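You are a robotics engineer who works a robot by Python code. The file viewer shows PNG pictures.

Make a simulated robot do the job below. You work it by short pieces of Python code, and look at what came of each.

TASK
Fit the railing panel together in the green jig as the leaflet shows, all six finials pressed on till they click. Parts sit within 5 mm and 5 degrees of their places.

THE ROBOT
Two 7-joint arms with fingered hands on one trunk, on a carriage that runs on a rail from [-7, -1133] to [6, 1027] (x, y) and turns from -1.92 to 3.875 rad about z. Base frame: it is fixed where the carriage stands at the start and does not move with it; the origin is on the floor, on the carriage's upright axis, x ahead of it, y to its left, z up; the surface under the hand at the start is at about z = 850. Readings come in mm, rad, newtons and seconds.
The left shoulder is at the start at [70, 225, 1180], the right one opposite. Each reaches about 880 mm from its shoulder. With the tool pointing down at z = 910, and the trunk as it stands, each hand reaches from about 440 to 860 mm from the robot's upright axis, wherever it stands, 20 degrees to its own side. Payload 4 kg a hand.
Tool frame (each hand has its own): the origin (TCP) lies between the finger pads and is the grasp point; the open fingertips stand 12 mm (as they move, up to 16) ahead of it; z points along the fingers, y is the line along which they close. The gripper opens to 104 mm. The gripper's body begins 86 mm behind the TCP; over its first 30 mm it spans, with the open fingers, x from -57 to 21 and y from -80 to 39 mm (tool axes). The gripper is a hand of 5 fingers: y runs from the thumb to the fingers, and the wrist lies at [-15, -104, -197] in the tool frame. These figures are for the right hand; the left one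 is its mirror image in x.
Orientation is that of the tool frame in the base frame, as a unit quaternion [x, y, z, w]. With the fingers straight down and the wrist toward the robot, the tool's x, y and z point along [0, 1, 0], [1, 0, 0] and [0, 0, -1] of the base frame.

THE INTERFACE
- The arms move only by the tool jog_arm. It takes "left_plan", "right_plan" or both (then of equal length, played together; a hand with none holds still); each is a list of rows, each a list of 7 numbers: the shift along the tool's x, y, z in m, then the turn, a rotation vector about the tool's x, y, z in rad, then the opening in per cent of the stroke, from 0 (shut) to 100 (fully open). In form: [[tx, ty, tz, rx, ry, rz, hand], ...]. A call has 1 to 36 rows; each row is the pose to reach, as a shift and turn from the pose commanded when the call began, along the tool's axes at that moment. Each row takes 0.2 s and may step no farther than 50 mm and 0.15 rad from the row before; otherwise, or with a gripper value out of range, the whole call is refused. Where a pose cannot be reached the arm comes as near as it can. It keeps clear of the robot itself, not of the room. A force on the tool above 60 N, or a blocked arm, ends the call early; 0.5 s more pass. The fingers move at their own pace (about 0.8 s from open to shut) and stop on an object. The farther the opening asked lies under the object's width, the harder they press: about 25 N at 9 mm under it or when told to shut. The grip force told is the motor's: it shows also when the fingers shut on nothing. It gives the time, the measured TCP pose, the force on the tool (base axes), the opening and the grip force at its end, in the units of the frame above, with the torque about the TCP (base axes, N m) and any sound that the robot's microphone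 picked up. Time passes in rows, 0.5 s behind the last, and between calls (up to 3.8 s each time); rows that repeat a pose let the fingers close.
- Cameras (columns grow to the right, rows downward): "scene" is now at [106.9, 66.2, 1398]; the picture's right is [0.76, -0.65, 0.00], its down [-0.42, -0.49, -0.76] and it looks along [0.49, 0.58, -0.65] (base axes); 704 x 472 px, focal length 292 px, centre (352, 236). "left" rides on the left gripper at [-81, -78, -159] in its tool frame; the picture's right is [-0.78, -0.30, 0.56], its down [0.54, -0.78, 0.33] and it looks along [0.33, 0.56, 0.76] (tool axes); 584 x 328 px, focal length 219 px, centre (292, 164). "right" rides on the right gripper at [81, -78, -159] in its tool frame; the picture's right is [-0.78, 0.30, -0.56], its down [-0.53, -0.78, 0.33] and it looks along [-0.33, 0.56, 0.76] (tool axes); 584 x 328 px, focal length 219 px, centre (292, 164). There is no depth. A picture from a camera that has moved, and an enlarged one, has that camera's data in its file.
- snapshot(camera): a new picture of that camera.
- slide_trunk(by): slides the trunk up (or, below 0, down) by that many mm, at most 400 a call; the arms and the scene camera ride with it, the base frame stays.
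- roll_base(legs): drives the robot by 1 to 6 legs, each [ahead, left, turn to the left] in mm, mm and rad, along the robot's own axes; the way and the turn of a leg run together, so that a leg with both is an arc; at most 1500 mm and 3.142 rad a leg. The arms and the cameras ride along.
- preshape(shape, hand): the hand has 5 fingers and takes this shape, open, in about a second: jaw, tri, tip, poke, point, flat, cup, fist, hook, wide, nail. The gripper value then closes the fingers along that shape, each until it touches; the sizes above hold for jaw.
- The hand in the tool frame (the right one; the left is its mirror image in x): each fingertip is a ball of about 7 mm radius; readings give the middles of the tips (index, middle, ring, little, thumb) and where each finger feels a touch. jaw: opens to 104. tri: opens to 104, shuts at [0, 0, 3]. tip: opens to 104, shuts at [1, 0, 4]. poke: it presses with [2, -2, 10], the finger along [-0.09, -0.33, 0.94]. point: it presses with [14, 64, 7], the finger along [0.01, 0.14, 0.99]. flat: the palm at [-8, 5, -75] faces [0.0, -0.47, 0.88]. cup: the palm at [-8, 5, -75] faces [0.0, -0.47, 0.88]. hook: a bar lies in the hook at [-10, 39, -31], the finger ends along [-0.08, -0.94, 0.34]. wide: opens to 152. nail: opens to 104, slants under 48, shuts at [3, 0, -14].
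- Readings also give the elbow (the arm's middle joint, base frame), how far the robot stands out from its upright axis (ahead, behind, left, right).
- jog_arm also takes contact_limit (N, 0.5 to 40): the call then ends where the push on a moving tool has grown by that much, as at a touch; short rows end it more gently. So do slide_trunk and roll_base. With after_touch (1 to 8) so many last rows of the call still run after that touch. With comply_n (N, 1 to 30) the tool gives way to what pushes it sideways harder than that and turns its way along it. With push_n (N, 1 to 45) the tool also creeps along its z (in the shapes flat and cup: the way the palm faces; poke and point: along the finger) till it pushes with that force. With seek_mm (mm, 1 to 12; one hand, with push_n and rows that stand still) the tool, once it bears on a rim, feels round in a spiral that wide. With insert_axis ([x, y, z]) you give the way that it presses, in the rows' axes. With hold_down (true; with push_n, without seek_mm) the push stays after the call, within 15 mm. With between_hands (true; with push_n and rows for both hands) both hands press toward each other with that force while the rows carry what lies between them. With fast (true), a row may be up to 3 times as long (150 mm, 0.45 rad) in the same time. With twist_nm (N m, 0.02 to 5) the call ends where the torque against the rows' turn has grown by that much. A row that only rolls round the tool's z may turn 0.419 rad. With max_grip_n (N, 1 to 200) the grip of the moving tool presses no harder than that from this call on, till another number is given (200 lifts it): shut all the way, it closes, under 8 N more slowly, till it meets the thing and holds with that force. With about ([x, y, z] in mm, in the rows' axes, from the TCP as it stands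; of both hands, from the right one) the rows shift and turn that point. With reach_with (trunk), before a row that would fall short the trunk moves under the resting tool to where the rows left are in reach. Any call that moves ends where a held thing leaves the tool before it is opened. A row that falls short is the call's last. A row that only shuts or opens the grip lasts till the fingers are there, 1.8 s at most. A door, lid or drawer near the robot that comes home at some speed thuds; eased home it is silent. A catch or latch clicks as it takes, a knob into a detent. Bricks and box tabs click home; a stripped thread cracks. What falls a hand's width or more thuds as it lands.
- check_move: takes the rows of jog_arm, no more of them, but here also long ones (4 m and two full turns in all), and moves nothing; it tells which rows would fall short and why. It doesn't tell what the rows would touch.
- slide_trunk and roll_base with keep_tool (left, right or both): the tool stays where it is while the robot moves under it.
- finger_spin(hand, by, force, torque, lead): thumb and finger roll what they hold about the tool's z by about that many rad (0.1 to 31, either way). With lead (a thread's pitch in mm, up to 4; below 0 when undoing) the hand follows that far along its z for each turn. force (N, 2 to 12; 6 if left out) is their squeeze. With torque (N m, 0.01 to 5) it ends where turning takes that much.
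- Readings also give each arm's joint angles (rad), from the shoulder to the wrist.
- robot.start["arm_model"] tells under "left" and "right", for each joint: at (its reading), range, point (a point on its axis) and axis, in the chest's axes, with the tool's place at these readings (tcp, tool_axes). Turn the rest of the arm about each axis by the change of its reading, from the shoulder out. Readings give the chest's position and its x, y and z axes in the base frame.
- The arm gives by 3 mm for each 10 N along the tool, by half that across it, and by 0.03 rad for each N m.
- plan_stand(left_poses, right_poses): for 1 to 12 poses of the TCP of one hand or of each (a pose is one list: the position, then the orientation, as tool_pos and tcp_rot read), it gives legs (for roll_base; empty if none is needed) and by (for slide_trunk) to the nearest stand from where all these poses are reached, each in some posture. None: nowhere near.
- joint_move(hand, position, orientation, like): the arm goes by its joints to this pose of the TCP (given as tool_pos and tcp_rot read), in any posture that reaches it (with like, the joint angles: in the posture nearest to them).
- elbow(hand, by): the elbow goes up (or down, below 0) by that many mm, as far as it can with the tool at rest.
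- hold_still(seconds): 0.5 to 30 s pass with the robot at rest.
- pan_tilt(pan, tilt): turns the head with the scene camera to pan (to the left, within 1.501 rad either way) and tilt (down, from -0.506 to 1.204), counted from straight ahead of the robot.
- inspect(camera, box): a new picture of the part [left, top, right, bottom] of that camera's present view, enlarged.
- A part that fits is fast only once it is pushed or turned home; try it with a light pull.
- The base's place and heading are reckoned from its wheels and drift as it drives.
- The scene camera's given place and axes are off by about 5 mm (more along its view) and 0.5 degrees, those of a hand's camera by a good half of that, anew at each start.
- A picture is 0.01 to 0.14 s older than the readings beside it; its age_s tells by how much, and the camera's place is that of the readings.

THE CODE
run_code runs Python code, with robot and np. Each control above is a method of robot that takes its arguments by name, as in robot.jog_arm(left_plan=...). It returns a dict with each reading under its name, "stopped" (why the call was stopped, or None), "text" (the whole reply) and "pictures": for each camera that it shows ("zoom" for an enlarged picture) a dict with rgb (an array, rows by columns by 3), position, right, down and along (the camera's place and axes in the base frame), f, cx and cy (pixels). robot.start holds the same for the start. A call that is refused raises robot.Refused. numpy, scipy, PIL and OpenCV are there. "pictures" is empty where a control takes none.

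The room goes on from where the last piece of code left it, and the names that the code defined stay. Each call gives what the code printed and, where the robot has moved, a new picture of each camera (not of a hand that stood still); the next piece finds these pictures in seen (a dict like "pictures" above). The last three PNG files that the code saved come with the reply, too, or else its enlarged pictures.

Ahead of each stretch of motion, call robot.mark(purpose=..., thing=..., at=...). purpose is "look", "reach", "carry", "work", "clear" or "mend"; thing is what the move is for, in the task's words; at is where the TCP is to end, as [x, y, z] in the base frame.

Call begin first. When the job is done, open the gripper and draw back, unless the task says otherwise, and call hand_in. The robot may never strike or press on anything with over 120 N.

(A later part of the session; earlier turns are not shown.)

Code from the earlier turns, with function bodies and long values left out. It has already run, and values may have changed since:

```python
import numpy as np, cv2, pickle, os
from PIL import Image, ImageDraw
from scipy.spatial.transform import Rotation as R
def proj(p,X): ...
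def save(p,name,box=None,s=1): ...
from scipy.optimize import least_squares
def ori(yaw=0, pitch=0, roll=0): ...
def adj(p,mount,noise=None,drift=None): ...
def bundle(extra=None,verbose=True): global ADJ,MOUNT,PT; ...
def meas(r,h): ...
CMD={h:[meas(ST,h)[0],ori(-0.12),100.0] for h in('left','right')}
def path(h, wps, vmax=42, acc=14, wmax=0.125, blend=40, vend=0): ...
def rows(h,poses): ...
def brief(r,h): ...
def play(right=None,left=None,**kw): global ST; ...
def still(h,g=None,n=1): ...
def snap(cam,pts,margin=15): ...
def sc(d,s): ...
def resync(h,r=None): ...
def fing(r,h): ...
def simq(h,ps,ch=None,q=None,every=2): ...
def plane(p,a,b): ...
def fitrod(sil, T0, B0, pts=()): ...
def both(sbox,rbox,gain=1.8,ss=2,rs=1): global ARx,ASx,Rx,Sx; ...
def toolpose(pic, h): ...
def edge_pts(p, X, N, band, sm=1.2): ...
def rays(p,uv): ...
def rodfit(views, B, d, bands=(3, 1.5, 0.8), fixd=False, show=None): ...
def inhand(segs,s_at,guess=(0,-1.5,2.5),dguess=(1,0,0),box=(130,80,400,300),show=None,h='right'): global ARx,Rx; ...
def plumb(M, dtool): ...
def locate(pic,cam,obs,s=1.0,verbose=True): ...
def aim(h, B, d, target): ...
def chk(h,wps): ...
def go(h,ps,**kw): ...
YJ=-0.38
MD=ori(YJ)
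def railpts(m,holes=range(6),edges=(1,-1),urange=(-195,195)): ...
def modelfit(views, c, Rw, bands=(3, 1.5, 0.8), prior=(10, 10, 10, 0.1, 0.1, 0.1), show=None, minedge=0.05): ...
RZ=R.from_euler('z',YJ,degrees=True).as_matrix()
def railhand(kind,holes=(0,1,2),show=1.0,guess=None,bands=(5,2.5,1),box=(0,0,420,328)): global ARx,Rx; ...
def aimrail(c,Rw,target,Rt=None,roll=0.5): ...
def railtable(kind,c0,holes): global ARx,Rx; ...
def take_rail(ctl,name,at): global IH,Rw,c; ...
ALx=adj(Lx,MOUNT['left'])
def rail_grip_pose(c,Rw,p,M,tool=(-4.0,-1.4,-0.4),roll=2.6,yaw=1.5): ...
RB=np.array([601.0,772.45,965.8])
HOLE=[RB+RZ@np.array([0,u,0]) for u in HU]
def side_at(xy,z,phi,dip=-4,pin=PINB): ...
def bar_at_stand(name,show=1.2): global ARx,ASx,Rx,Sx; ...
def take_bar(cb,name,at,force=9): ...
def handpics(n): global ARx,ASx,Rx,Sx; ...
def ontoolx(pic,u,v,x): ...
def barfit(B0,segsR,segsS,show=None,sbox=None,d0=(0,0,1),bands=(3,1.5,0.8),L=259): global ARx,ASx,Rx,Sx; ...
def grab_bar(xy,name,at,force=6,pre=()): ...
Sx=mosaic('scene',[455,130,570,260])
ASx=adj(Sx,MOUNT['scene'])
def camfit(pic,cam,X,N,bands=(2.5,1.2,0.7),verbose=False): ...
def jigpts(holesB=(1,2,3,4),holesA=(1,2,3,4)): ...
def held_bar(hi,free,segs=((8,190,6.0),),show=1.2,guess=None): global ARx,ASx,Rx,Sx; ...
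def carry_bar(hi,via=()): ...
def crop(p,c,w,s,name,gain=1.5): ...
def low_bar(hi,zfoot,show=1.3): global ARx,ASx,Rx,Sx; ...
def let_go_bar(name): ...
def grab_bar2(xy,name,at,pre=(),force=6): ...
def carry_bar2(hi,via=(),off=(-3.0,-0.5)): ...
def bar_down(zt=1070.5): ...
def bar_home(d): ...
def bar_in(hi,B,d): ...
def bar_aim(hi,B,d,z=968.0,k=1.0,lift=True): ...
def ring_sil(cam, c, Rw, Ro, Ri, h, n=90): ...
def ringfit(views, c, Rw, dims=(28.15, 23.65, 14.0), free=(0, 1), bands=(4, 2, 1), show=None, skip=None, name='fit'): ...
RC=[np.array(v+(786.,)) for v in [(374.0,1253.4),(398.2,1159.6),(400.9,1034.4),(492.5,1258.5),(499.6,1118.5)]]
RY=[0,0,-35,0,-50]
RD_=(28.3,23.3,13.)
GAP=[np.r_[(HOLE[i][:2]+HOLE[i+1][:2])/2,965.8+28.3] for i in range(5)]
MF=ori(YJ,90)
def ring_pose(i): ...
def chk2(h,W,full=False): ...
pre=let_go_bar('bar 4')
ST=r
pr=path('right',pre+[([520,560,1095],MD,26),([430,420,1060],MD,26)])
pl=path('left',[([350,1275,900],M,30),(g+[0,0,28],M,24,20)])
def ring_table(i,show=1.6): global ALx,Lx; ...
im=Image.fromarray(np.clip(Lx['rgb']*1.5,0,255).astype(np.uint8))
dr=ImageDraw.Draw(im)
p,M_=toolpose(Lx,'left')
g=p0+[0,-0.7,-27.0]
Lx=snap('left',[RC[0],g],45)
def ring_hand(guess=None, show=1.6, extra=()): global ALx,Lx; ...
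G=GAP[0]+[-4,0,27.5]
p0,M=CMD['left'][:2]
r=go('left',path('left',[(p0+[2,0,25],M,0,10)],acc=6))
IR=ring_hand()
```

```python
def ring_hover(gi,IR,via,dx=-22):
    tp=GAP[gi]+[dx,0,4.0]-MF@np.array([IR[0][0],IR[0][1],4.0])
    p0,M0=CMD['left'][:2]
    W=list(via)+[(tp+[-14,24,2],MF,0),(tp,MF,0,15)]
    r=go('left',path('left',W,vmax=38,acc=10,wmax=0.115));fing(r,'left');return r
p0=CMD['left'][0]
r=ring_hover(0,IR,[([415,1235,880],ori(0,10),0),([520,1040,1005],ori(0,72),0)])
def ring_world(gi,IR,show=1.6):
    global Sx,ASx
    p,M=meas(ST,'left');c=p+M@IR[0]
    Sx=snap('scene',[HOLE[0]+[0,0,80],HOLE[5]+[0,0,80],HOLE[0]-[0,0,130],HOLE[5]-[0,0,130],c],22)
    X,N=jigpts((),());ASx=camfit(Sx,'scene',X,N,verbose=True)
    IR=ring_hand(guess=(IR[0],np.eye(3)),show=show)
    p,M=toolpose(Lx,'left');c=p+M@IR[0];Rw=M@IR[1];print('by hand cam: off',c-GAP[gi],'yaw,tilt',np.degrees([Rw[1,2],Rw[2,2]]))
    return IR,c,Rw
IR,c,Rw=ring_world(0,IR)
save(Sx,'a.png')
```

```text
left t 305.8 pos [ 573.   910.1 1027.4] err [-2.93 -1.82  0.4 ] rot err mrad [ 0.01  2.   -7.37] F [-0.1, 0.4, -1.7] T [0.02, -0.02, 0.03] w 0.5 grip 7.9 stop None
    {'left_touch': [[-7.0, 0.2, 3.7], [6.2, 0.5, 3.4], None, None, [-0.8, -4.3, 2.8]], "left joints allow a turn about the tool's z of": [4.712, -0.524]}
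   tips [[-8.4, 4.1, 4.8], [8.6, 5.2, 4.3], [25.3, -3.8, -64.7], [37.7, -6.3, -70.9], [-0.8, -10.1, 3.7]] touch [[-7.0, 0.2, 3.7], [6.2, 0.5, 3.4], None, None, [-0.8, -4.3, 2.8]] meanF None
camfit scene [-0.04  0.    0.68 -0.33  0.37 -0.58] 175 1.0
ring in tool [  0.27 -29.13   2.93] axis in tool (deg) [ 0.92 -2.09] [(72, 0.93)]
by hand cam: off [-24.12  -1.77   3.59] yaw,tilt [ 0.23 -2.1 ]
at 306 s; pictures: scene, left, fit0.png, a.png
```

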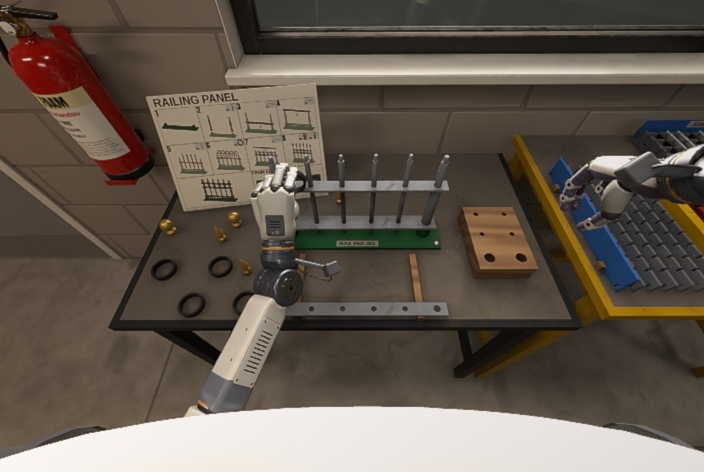

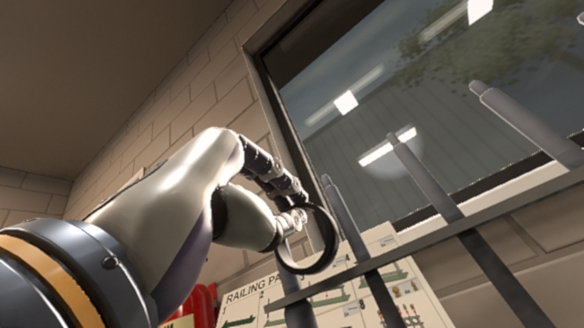

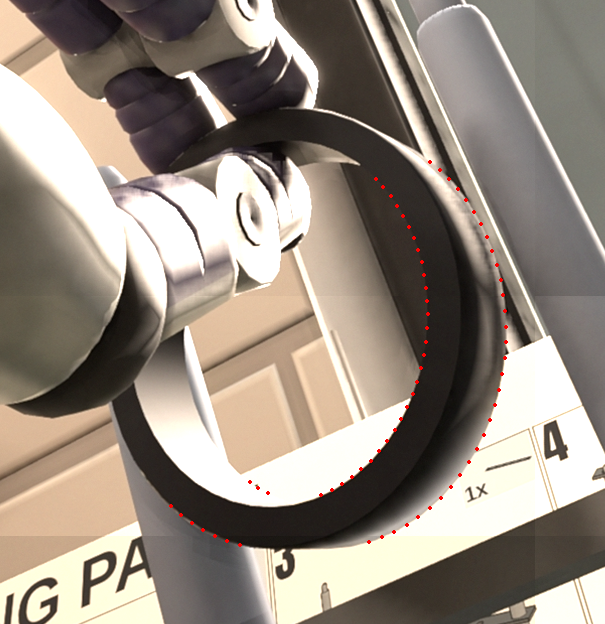

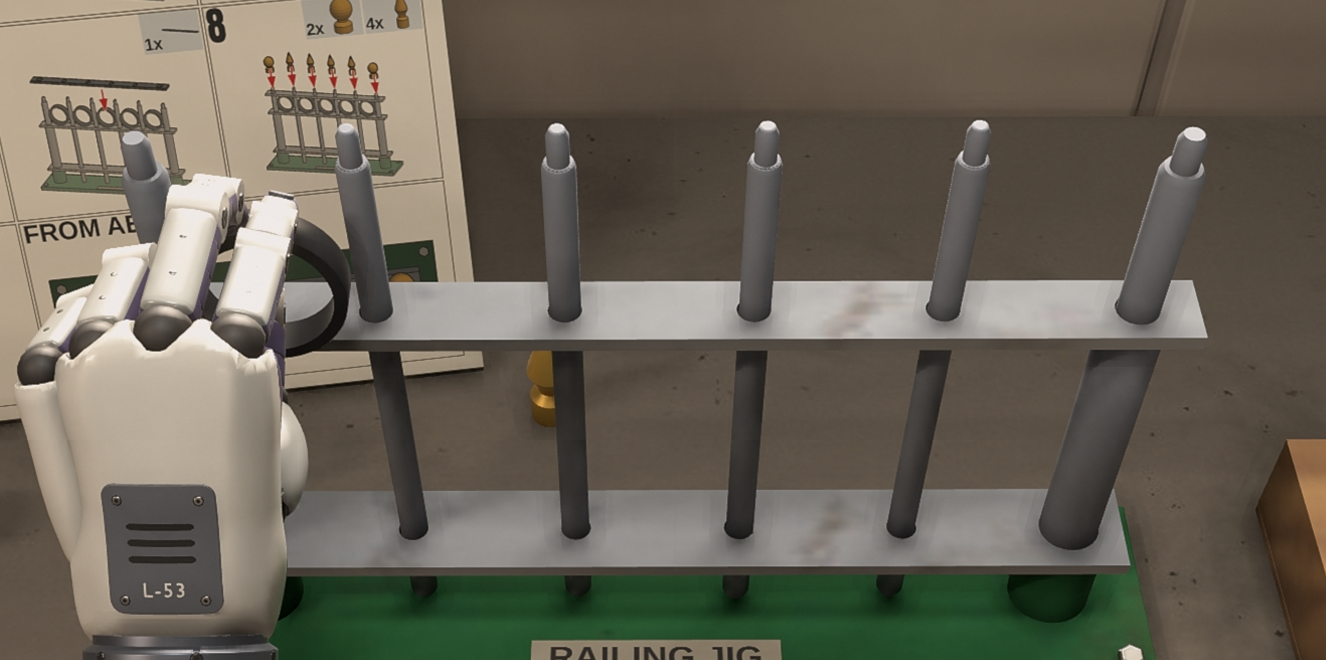

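```python
def panelpts(cam,idx,zs=((905,952),(972,1026)),rail=True):
    X=[];N=[];T=[]
    for i in idx:
        for z0,z1 in zs:
            rad=6.0 if 0<i<5 else (8.0 if z0>960 else 12.5)
            for z in np.arange(z0,z1,2.5):
                C=np.r_[HOLE[i][:2],z];v=cam-C;v[2]=0;L_=np.linalg.norm(v);v/=L_;n=np.cross([0,0,1.],v)
                for sg in (1,-1):
                    u=sg*n*np.sqrt(1-(rad/L_)**2)+v*rad/L_;X.append(C+rad*u);N.append(u);T.append([0,0,1.])
    if rail:
        y0=HOLE[max(idx)][1];y1=HOLE[min(idx)][1]
        for y in np.arange(y0,y1,2.5):
            for dx,z in ((-15,965.8),(15,959.8)) if cam[2]<960 else ((-15,959.8),(15,965.8)):
                C=RB+RZ@np.array([dx,y-RB[1],0]);C[2]=z;t=RZ[:,1];u=np.cross(t,C-cam);u/=np.linalg.norm(u)
                X.append(C);N.append(u);T.append(t)
    return np.array(X),np.array(N),np.array(T)
def camfit2(pic,cam,XNT,bands=(3,1.5,0.8),hide=None,show=None,sig=(1.5,1.5,1.5,4,4,4)):
    X,N,T=XNT;x=np.zeros(6);k=np.r_[1,1,1,1e-3,1e-3,1e-3];P=adj(pic,MOUNT[cam])
    if hide is not None: m=~hide(P,X);X,N,T=X[m],N[m],T[m]
    for band in bands:
        q,ok,m=edge_pts(P,X,N,band);pic['_f']=P['_f'];ok&=m>0.05;Xo=X[ok]
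        a=proj(P,Xo);t=proj(P,Xo+T[ok]*0.1)-a;t/=np.linalg.norm(t,axis=1)[:,None];n=np.stack([-t[:,1],t[:,0]],1);q=q[ok]
        sc=np.linalg.norm(Xo-P['position'],axis=1)/P['f']
        f=lambda x:np.r_[((proj(adj(pic,MOUNT[cam],x*k),Xo)-q)*n).sum(1)*sc,x/np.array(sig)*0.4]
        s=least_squares(f,x,loss='cauchy',f_scale=max(0.15,band/5));x=s.x;P=adj(pic,MOUNT[cam],x*k)
    print('camfit2',cam,x,len(Xo),round(float((np.abs(s.fun[:-6])<0.3).mean()),2))
    if show:
        im=Image.fromarray(np.clip(pic['rgb']*show,0,255).astype(np.uint8));dr=ImageDraw.Draw(im)
        for u,v in proj(P,Xo): dr.ellipse([u-2,v-2,u+2,v+2],fill=(255,0,0))
        if im.width>1300: im=im.resize((1300,int(im.height*1300/im.width)))
        im.save('cam.png')
    return P
def behind_hand(P,X,h='left'):
    # points whose line of sight passes near the fingers or the held ring
    p,M=meas(ST,h);o=(P['position']-p)@M;Y=(X-p)@M;bad=np.zeros(len(X),bool);sx=1 if h=='left' else -1
    for c,r_ in (([0,-29,3],31),([0,5,-10],20),([0,20,-35],26),([0,-25,-35],26),([10*sx,-30,-80],45),([15*sx,20,-70],45)):
        c=np.array(c,float);v=Y-o;L_=np.linalg.norm(v,axis=1);v/=L_[:,None];t=v@(c-o);bad|=(np.linalg.norm(o+v*t[:,None]-c,axis=1)<r_)
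    return bad
def ring_gap(gi,IR,show=1.3):
    global Lx,ALx,Sx,ASx
    p,M=meas(ST,'left');c=p+M@IR[0];idx=[i for i in (gi,gi+1,gi+2) if i<6]
    Lx=snap('left',[c+[0,0,45],c+[0,35,-30]]+[HOLE[i]+[0,0,z] for i in idx for z in(-60,65)],12)
    A0=adj(Lx,MOUNT['left']);ALx=camfit2(Lx,'left',panelpts(A0['position'],idx),hide=behind_hand,show=show)
    p,M=toolpose(Lx,'left')
    def skip(pic,X):
        Y=(X-p)@M;return (Y[:,1]>-12)|((Y[:,0]>-6)&(Y[:,1]>-44)) if pic is ALx else (Y[:,0]>-14)
    c1,R1,_,info=ringfit([ALx],p+M@IR[0],M@IR[1],RD_,free=(0,1,2,3,4),bands=(3,1.5,0.7),skip=skip)
    print('hand cam: off',c1-GAP[gi],'yaw,tilt',np.degrees([R1[1,2],R1[2,2]]),info)
    Sx=snap('scene',[HOLE[0]+[0,0,80],HOLE[5]+[0,0,80],HOLE[0]-[0,0,130],HOLE[5]-[0,0,130],c],22)
    A0=adj(Sx,MOUNT['scene']);ASx=camfit2(Sx,'scene',panelpts(A0['position'],range(6),zs=((850,925),(972,1026))),hide=behind_hand)
    c2,R2,_,info=ringfit([ALx,ASx],c1,R1,RD_,free=(0,1,2,3,4),bands=(2,1,0.7),skip=skip,show=show)
    print('both    : off',c2-GAP[gi],'yaw,tilt',np.degrees([R2[1,2],R2[2,2]]),info)
    return c2,R2
c,Rw=ring_gap(0,IR)
```

```text
camfit2 left [ 1.29 -0.24  1.87  2.47  2.71 -3.75] 271 0.76
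hand cam: off [-22.3   -2.74   5.24] yaw,tilt [-0.05 -2.22] [(69, 0.91)]
camfit2 scene [ 2.68 -2.92  4.41  2.91  7.13  3.18] 686 0.78
both    : off [-21.32  -2.45   5.33] yaw,tilt [-0.05 -3.02] [(71, 0.94), (44, 0.89)]
at 306 s; pictures: cam.png, fit0.png, fit1.png
```

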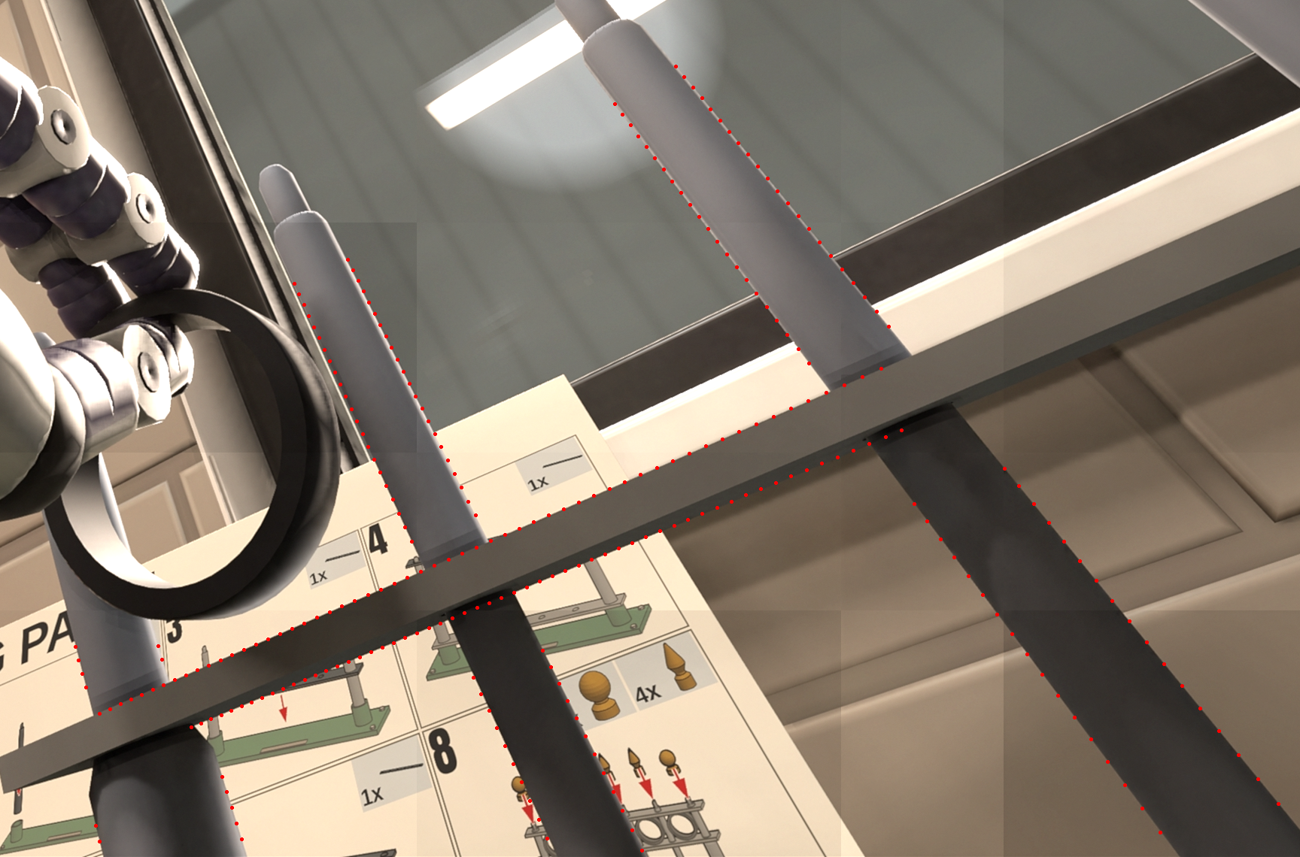

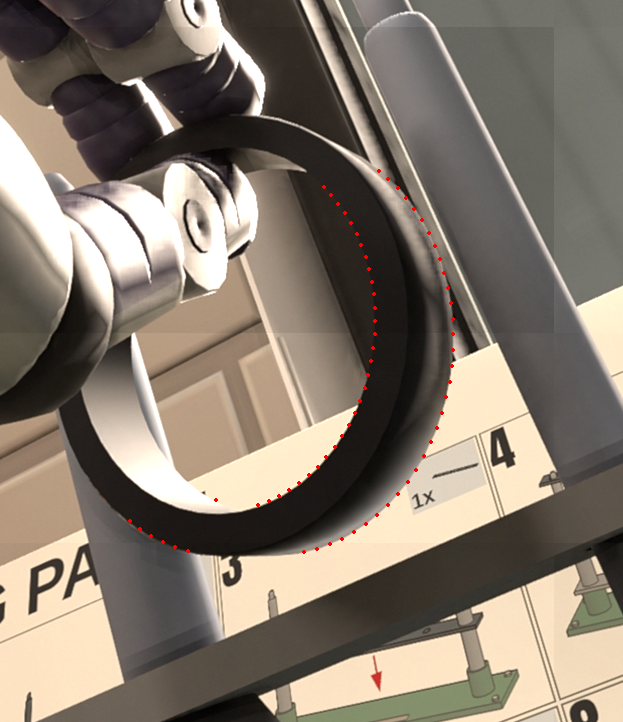

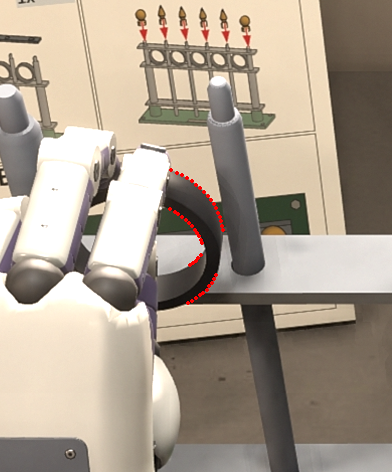

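```python
def ring_aim(gi,c,Rw,off):
    p,M,_=CMD['left'];Q=R.from_rotvec(np.cross(Rw[:,2],RZ[:,0])).as_matrix()
    return GAP[gi]+off+Q@(p-c),Q@M
def ring_in(gi,c,Rw):
    p1,M1=ring_aim(gi,c,Rw,np.array([0,0,2.5]))
    ps=path('left',[(p1+[-12,0,1],M1,0,5,3),(p1,M1,0,4.5,2),(p1-[0,0,6],M1,0,1.6)],acc=4,wmax=0.125)
    r=go('left',ps,contact_limit=2.5);fing(r,'left');return r
r=ring_in(0,c+[-0.5,-0.15,0],Rw)
IR=ring_hand(guess=(IR[0],np.eye(3)),show=None)
c,Rw=ring_gap(0,IR)
```

```text
left t 308.6 pos [ 593.6  913.7 1021.3] err [-2.72 -0.86  3.39] rot err mrad [0.19 4.72 0.45] F [-0.7, -1.1, 0.0] T [-0.01, -0.01, -0.01] w 1.1 grip 7.9 stop stopped in row 11 (left hand): the force on the tool changed by as much as was asked; the commanded pose now lies on the row's line, as far along as the tool got
    {'left_touch': [[-7.0, 0.6, 4.2], [6.3, 1.0, 4.0], None, None, [-1.2, -4.3, 2.2]], "left joints allow a turn about the tool's z of": [4.538, -0.698], 'stopped in row 11 (left hand)': "the force on the tool changed by as much as was asked; the commanded pose now lies on the row's line, as far along as the tool got"}
   tips [[-8.4, 4.1, 4.8], [8.3, 6.3, 4.1], [25.3, -3.8, -64.7], [37.7, -6.3, -70.9], [-1.2, -9.5, 2.9]] touch [[-7.0, 0.6, 4.2], [6.3, 1.0, 4.0], None, None, [-1.2, -4.3, 2.2]] meanF None
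ring in tool [  4.9  -29.45  14.29] axis in tool (deg) [  0.16 -15.67] [(55, 0.84)]
camfit2 left [ 0.87  0.15  2.5   2.69  2.31 -4.79] 239 0.74
hand cam: off [-2.32  1.04 -3.01] yaw,tilt [  3.64 -10.43] [(55, 0.78)]
camfit2 scene [ 3.13 -2.99  4.7   2.89  7.88  3.42] 673 0.79
both    : off [-0.07  1.56 -1.26] yaw,tilt [ 2.53 -6.4 ] [(55, 0.8), (38, 0.92)]
at 309 s; pictures: scene, left, cam.png, fit0.png, fit1.png
```

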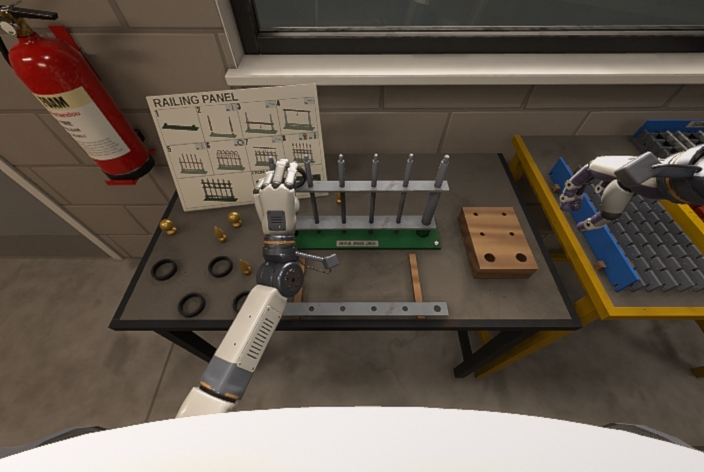

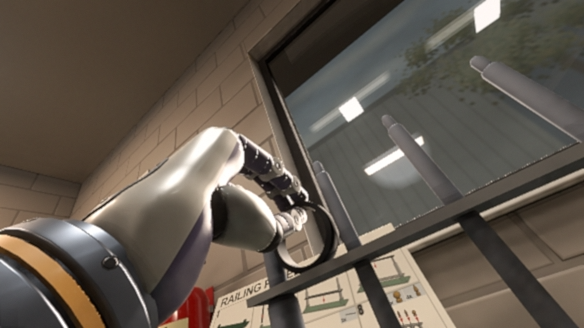

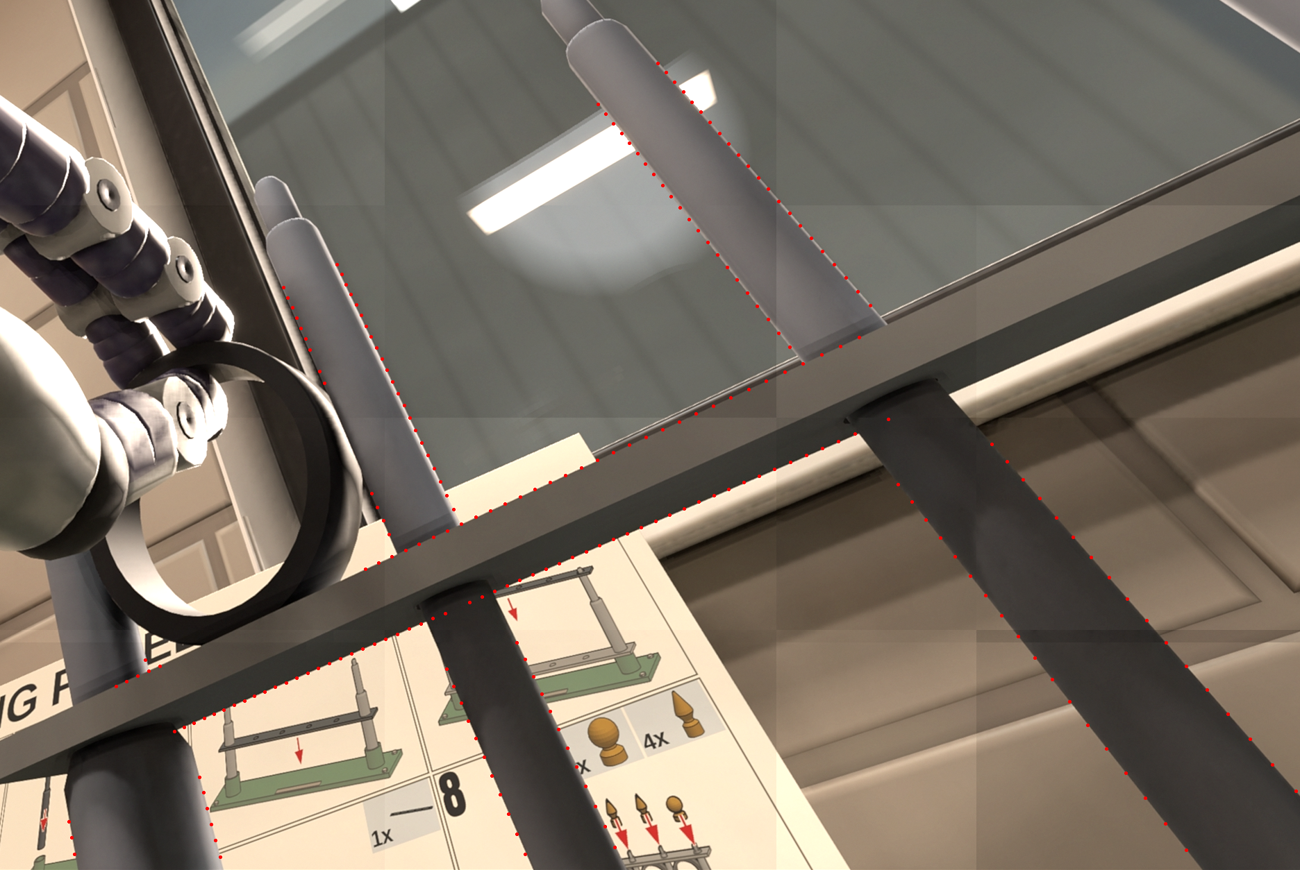

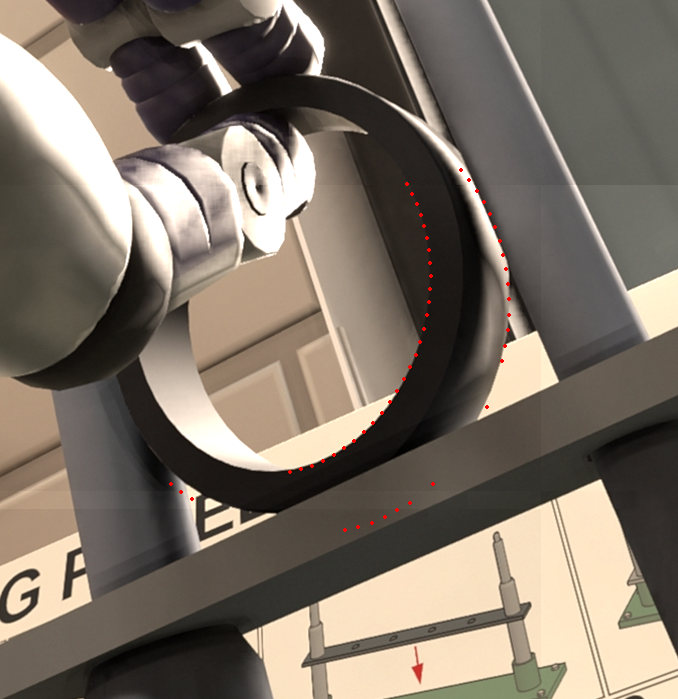

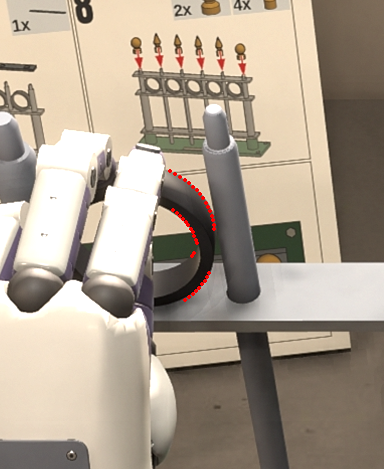

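```python
def rail_hides(pic,X):
    o=pic['position'];t=(586.0-o[0])/(X[:,0]-o[0]);z=o[2]+t*(X[:,2]-o[2]);return (t<1)&(z<967.5)
def ring_ref(gi,c,Rw,show=1.3,both=True):
    p,M=toolpose(Lx,'left')
    def skip(pic,X):
        Y=(X-p)@M;return (Y[:,1]>-12)|((Y[:,0]>-6)&(Y[:,1]>-44))|rail_hides(pic,X) if pic is ALx else (Y[:,0]>-14)
    c2,R2,_,info=ringfit([ALx,ASx] if both else [ALx],c,Rw,RD_,free=(0,1,2,3,4),bands=(2,1,0.7),skip=skip,show=show)
    print('off',c2-GAP[gi],'yaw,tilt',np.degrees([R2[1,2],R2[2,2]]),info);return c2,R2
c,Rw=ring_ref(0,GAP[0]+[-1,0,0.3],MF)
```

```text
off [-0.55  0.71 -0.06] yaw,tilt [ 0.43 -1.73] [(51, 0.9), (45, 0.89)]
at 309 s; pictures: fit0.png, fit1.png
```

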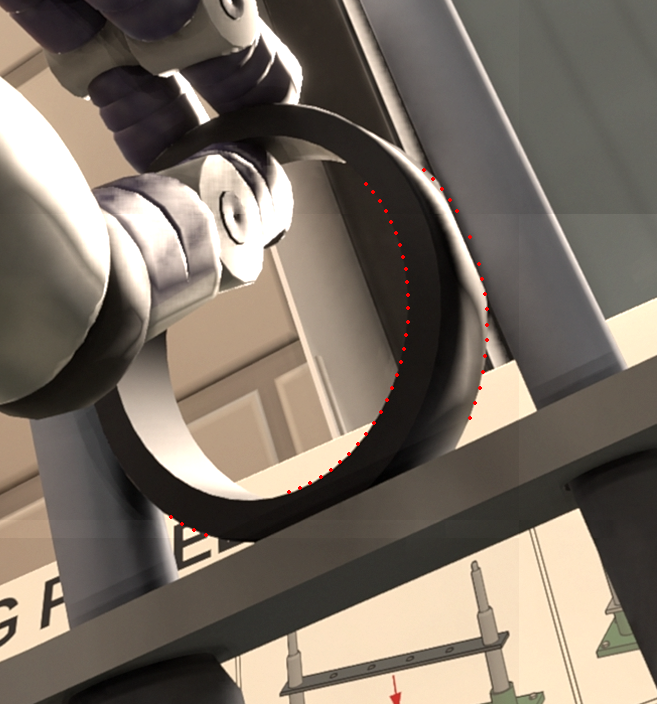

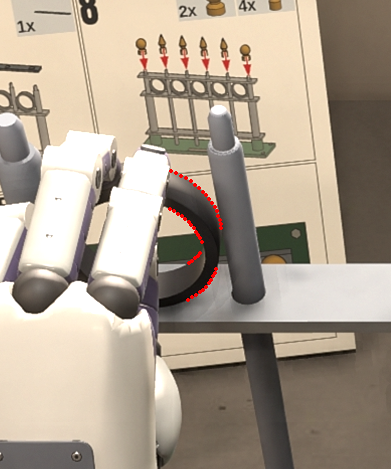

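```python
def ring_pose(i):
    M=ori(RY[i]);return np.r_[(RC[i]+M[:,1]*26.6)[:2],792.0],M
def ring_release(name):
    p0,M0=CMD['left'][:2]
    robot.mark(purpose='clear',thing=name,at=(p0+[-40,0,0]).tolist())
    r=play(left=still('left',20,1),max_grip_n=8)
    return [(p0+[-38,0,1],M0,20,14,14)]
def ring_pick(i,name,via):
    g,M=ring_pose(i);robot.mark(purpose='reach',thing=name,at=g.tolist())
    r=go('left',path('left',list(via)+[(g+[0,0,75],M,24,None,40),(g+[0,0,14],M,22,20,6),(g,M,22,7)],vmax=40,acc=11,wmax=0.12))
    if r is None or r['stopped']: return False
    r=play(left=still('left',0,2),max_grip_n=8);fing(r,'left');t=r.get('left_touch')
    return bool(t and t[0] and t[1] and t[4])
via=ring_release('ring 1')+[([525,1040,1005],ori(0,70),24)]
ok=ring_pick(3,'ring 2',via);print(ok)
IR=ring_hand()
def ring_set(gis,show=1.5):
    global Sx,ASx
    Sx=snap('scene',[HOLE[0]+[0,0,80],HOLE[5]+[0,0,80],HOLE[0]-[0,0,130],HOLE[5]-[0,0,130]],22)
    X,N=jigpts((),());ASx=camfit(Sx,'scene',X,N,verbose=True);out=[]
    im=Image.fromarray(np.clip(Sx['rgb']*show,0,255).astype(np.uint8));dr=ImageDraw.Draw(im)
    for gi in gis:
        c,Rw,_,info=ringfit([ASx],GAP[gi],MF,RD_,free=(0,1,4),bands=(3,1.5,0.7));print(gi,'off',c-GAP[gi],'yaw,tilt',np.degrees([Rw[1,2],Rw[2,2]]),info);out.append((c,Rw))
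        K=ring_sil(ASx['position'],c,Rw,*RD_);u=np.stack([np.cos(K[:,2]),np.sin(K[:,2]),0*K[:,2]],1);X=c+(u*np.where(K[:,0]==0,RD_[0],RD_[1])[:,None]+np.outer(K[:,1],[0,0,6.5]))@Rw.T
        for u,v in proj(ASx,X)[::2]: dr.ellipse([u-1,v-1,u+1,v+1],fill=(255,0,0))
    im.save('set.png');return out
ring_set([0])
```

```text
left t 310.2 pos [ 593.6  913.7 1021.4] err [0.  0.  0.1] rot err mrad [ 0.92 -1.03  3.02] F [0.2, -0.4, 0.0] T [0.0, 0.0, -0.03] w 18.1 grip 0.0 stop None
    {'left_mean force': [-0.18, 0.01, 0.21], "left joints allow a turn about the tool's z of": [4.538, -0.698]}
left t 315.4 pos [ 523.3 1259.2  793.9] err [4.2 0.7 1.9] rot err mrad [ 1.41 -7.07 -5.66] F [-0.3, -0.1, 3.3] T [0.02, 0.07, 0.01] w 21.4 grip 0.2 stop None
    {'left_touch': [None, None, None, None, [-3.6, -24.1, 12.9]], "left joints allow a turn about the tool's z of": [2.269, -3.491]}
left t 317.0 pos [ 522.9 1259.2  793.7] err [3.8 0.7 1.7] rot err mrad [ 1.41 -7.07 -5.66] F [-0.1, -0.9, 3.1] T [-0.06, -0.01, -0.01] w 0.0 grip 8.2 stop None
    {'left_mean force': [-0.91, -0.06, 3.21], 'left_touch': [[-7.3, 1.5, 5.3], [6.7, 2.6, 3.9], None, None, [0.0, -4.3, 4.8]], "left joints allow a turn about the tool's z of": [2.269, -3.491]}
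   tips [[-8.7, 4.8, 4.7], [7.7, 6.6, 3.9], [25.6, -6.9, -58.2], [35.4, -7.3, -64.9], [0.7, -7.6, 3.3]] touch [[-7.3, 1.5, 5.3], [6.7, 2.6, 3.9], None, None, [0.0, -4.3, 4.8]] meanF [-0.91, -0.06, 3.21]
True
ring in tool [  2.24 -27.51   3.8 ] axis in tool (deg) [-0.66 -0.84] [(74, 0.95)]
camfit scene [-0.    0.    0.46 -0.61  0.18 -0.33] 181 1.0
0 off [-1.55  0.1   0.  ] yaw,tilt [ 0.68 -0.  ] [(154, 0.94)]
at 317 s; pictures: scene, left, fit0.png, set.png
```

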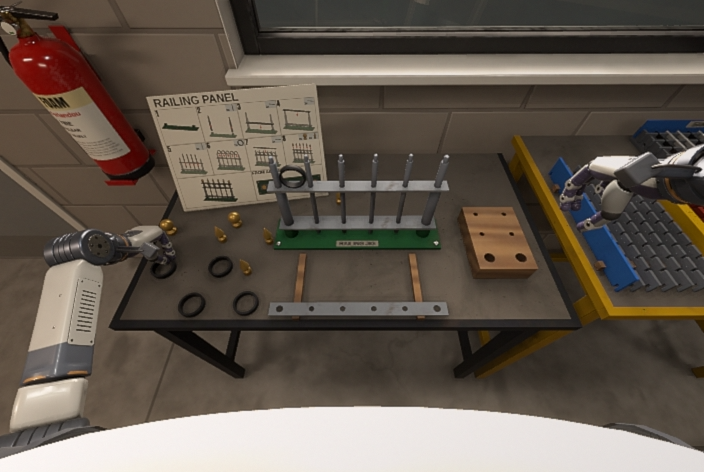

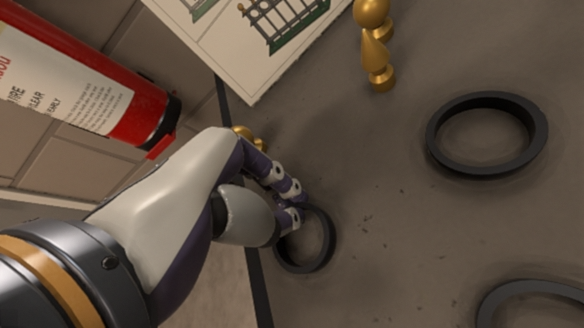

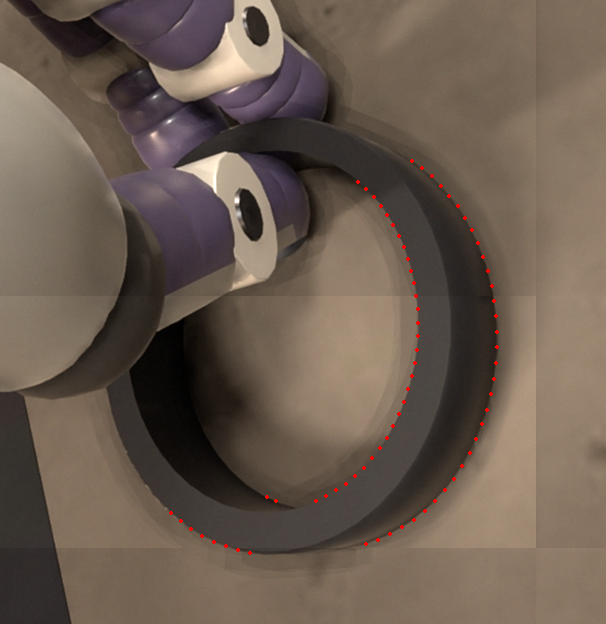

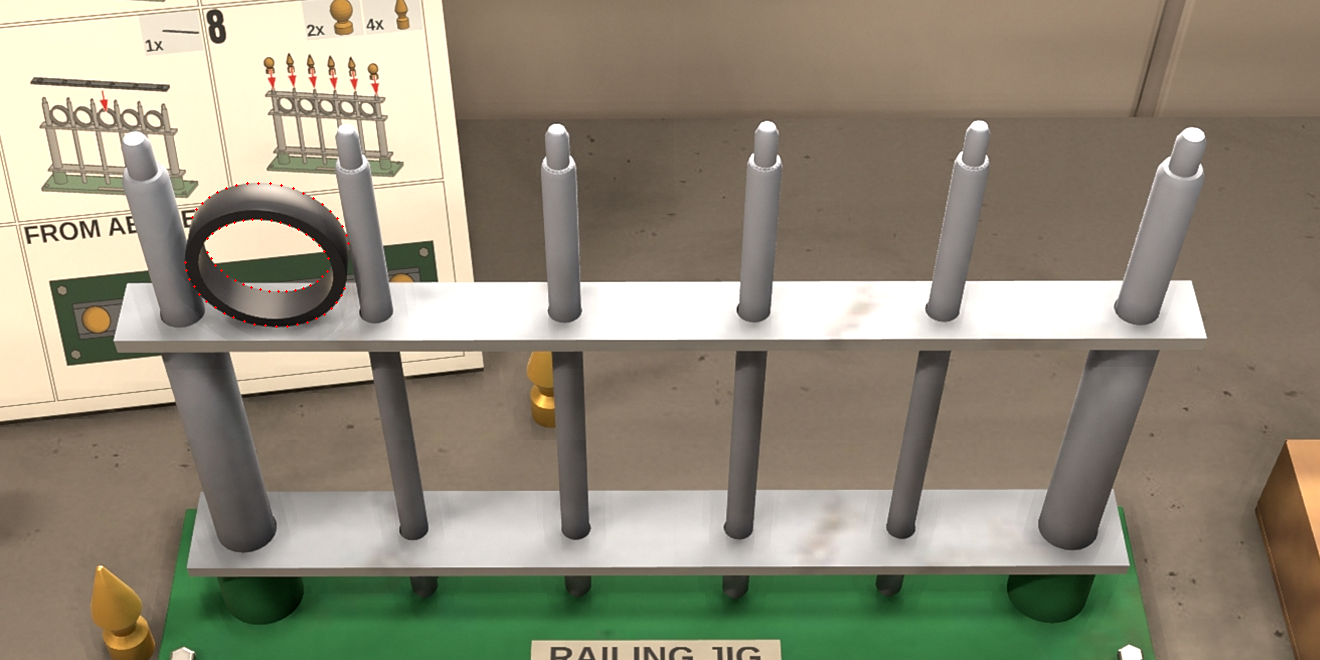

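```python
CMD['left'][0]=CMD['left'][0]+[2.7,0.9,0]
MF2=ori(YJ,92.2)
def ring_hover(gi,IR,via,dx=-21):
    tp=GAP[gi]+[dx,0,3.5]-MF2@np.array([IR[0][0],-28.6,3.0])+[1.5,1.5,-1.5]
    W=list(via)+[(tp+[-12,24,2],MF2,0),(tp,MF2,0,15)]
    r=go('left',path('left',W,vmax=38,acc=10,wmax=0.115));fing(r,'left');return r
def ring_gap(gi,IR,show=1.3):
    global Lx,ALx,Sx,ASx
    p,M=meas(ST,'left');c=p+M@np.array([IR[0][0],-28.6,3.0]);idx=[i for i in (gi,gi+1,gi+2) if i<6]
    Lx=snap('left',[c+[0,0,45],c+[0,35,-30]]+[HOLE[i]+[0,0,z] for i in idx for z in(-60,65)],12)
    A0=adj(Lx,MOUNT['left']);ALx=camfit2(Lx,'left',panelpts(A0['position'],idx),hide=behind_hand,show=show)
    Sx=snap('scene',[HOLE[0]+[0,0,80],HOLE[5]+[0,0,80],HOLE[0]-[0,0,130],HOLE[5]-[0,0,130],c],22)
    X,N=jigpts((),());ASx=camfit(Sx,'scene',X,N,verbose=True)
    p,M=toolpose(Lx,'left');c=p+M@np.array([IR[0][0],-28.6,3.0])+ALx['position']-A0['position'] if False else p+M@np.array([IR[0][0],-28.6,3.0])+[1.5,-0.8,1.7]
    c1,R1=ring_ref(gi,c,M@R.from_rotvec([0.035,0,0]).as_matrix(),show=None,both=False)
    return ring_ref(gi,c1,R1,show=show)
def go(h,ps,**kw):
    c=robot.check_move(**{h+'_plan':rows(h,ps[:36])})
    if 'fall short' in c['text']: print('NOT RUN',c['text'].split('\n')[0]);return None
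    p0=CMD[h][0].copy();R0=CMD[h][1].copy();e0=meas(ST,h)[0]-p0
    r=play(**{h:ps},**kw)
    if r['stopped'] and 'lies on the row' in r['stopped']:
        P=np.array([p0]+[q[0] for q in ps]);Ms=[R0]+[q[1] for q in ps];pm=meas(r,h)[0];best=None
        for i in range(len(ps)):
            dd=P[i+1]-P[i];t=np.clip((pm-P[i])@dd/(dd@dd+1e-9),0,1);q=P[i]+t*dd;e=np.linalg.norm(q-pm)
            if best is None or e<best[0]-1e-6: best=(e,q,Ms[i+1],ps[i][2])
        CMD[h]=[best[1],best[2],best[3]]
    elif r['stopped'] or any('out of reach' in k for k in r): resync(h)
    return r
robot.mark(purpose='carry',thing='ring 2',at=(GAP[1]+[-4,0,28]).tolist())
p0,M0=CMD['left'][:2]
r=ring_hover(1,IR,[(p0+[0,0,40],M0,0,16,25),([515,1200,915],ori(0,15),0),([535,1020,1005],ori(0,72),0),([560,940,1028],MF2,0)])
c,Rw=ring_gap(1,IR)
```

```text
left t 322.5 pos [ 575.7  841.1 1024.2] err [-2.15 -0.77 -0.36] rot err mrad [-0.92 -4.61  1.61] F [0.3, -1.0, 0.2] T [0.02, 0.0, 0.05] w 0.0 grip 8.4 stop None
    {"left joints allow a turn about the tool's z of": [3.84, -0.349]}
   tips [[-7.2, 3.2, 4.1], [8.8, 3.7, 2.2], [25.0, -3.7, -65.3], [37.3, -6.5, -71.5], [0.9, -4.0, 2.7]] touch None meanF None
camfit2 left [  1.79   4.94   0.96   6.35   0.64 -31.32] 261 0.8
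camfit scene [-0.04  0.    0.68 -0.31  0.41 -0.05] 138 1.0
off [-20.03   0.55   2.87] yaw,tilt [ 2.53 -2.35] [(43, 0.63)]
off [-18.85   0.69   3.03] yaw,tilt [ 0.54 -2.89] [(42, 0.69), (15, 0.33)]
at 323 s; pictures: scene, left, cam.png, fit0.png, fit1.png
```

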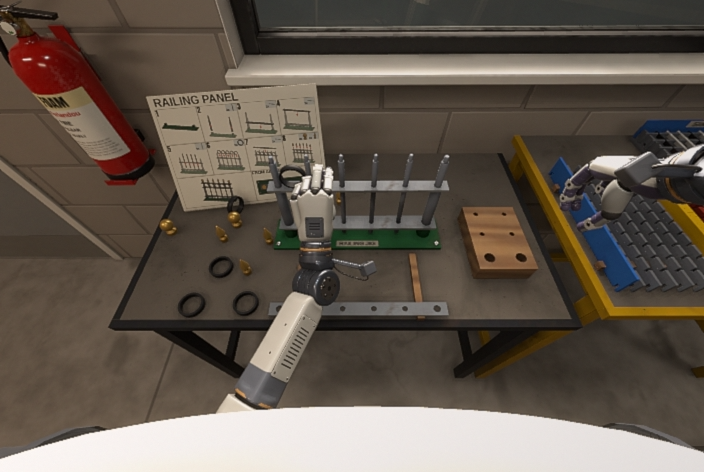

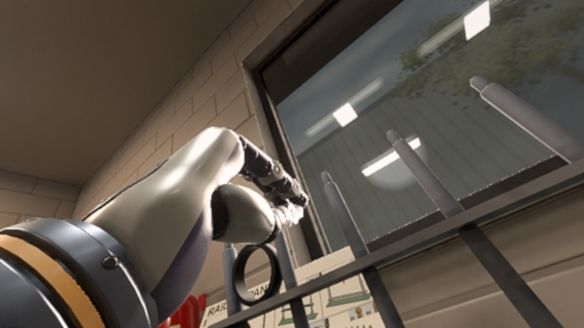

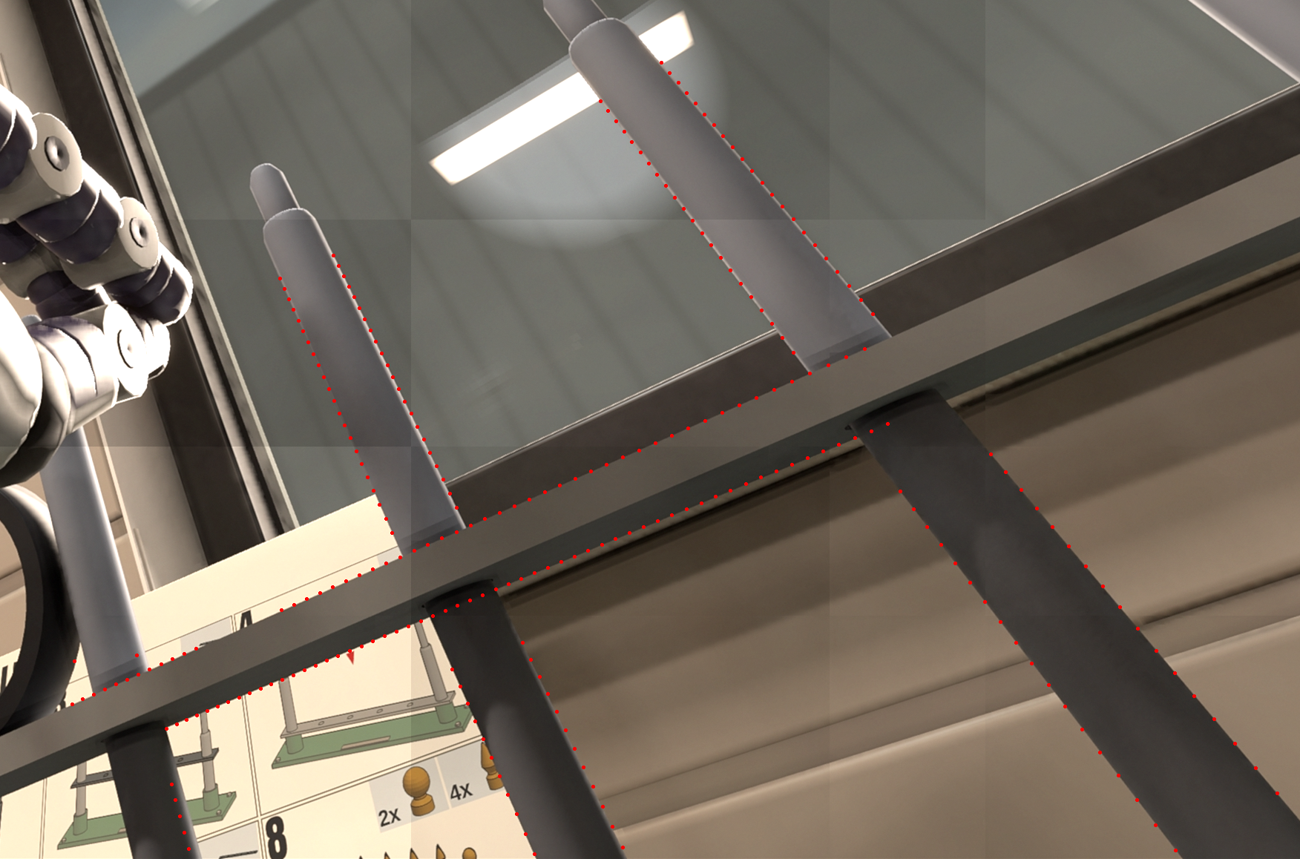

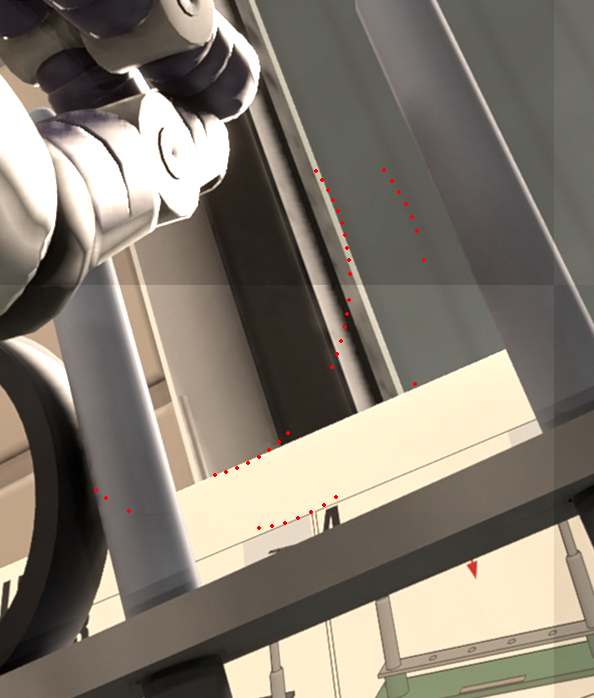

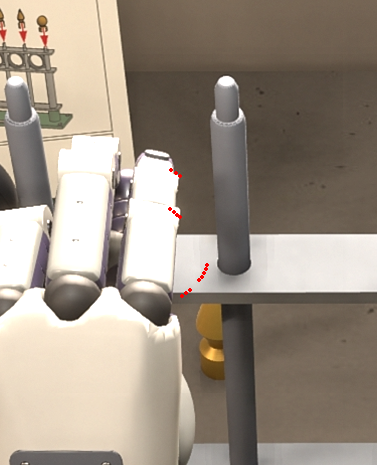

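```python
print(ST['text'])
S=snap('scene',[[360,1300,780],[760,1300,900],[760,960,780],[360,960,780]],10);save(S,'a.png')
z=robot.inspect(camera='scene',box=[200,180,280,250])['pictures']['zoom'];Image.fromarray(np.clip(z['rgb']*1.3,0,255).astype(np.uint8)).save('b.png')
AS=adj(S,MOUNT['scene']);print({k:(PT[k],proj(AS,PT[k][None])[0]) for k in ('f1','f2','f3','k1','k2')})
```

```text
time_s: 322.5
left_tool_pos: [575.7, 841.1, 1024.2]
left_tcp_rot: [0.49, 0.488, 0.509, 0.512]
left_contact_force: [0.3, -1.0, 0.2]
left_wrist_torque: [0.02, 0.0, 0.05]
left_grip_width: 0.0
left_grasp_force: 8.4
left_shape: tri
left_fingertips: [[-7.2, 3.2, 4.1], [8.8, 3.7, 2.2], [25.0, -3.7, -65.3], [37.3, -6.5, -71.5], [0.9, -4.0, 2.7]]
left_joint angles: [0.002, -0.026, -0.442, 1.663, 0.504, 0.703, -0.705]
left_elbow: [92.7, 993.5, 895.8]
right_tool_pos: [431.2, 420.5, 1060.9]
right_tcp_rot: [0.71, 0.704, -0.002, 0.001]
right_contact_force: [0.1, 0.3, -0.4]
right_wrist_torque: [-0.02, 0.04, 0.04]
right_grip_width: 27.6
right_grasp_force: 0.0
right_shape: tri
right_fingertips: [[9.1, 21.1, 3.9], [-9.2, 20.9, 2.6], [-25.6, -7.2, -55.5], [-35.5, -8.3, -62.8], [-0.1, -21.3, 3.2]]
right_joint angles: [1.609, 1.651, -1.525, 2.334, 1.192, -1.148, 0.77]
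right_elbow: [64.9, 220.6, 1235.5]
left joints allow a turn about the tool's z of: [3.84, -0.349]
trunk travel left (down, up): [-732.0, 208.0]
robot x, y, heading: [3.5, 789.5, -0.005]
stands out: [585.0, 228.0, 460.0, 2141.0]
chest position: [5.1, 786.6, 1236.9]
chest axes: [[1.0, -0.0014, 0.0001], [0.0014, 1.0, 0.0], [-0.0001, 0.0, 1.0]]
head pan, tilt: [-0.002, 0.949]
{'f1': (array([ 585.86, 1135.36,  839.19]), array([600.75, 448.73])), 'f2': (array([ 579.16, 1008.05,  838.9 ]), array([898.07, 459.46])), 'f3': (array([ 486.81, 1049.13,  838.98]), array([753.4 , 647.91])), 'k1': (array([ 614.29, 1284.07,  811.15]), array([309.26, 439.02])), 'k2': (array([ 638.2 , 1108.57,  811.53]), array([713.81, 394.13]))}
at 323 s; pictures: a.png, b.png
```

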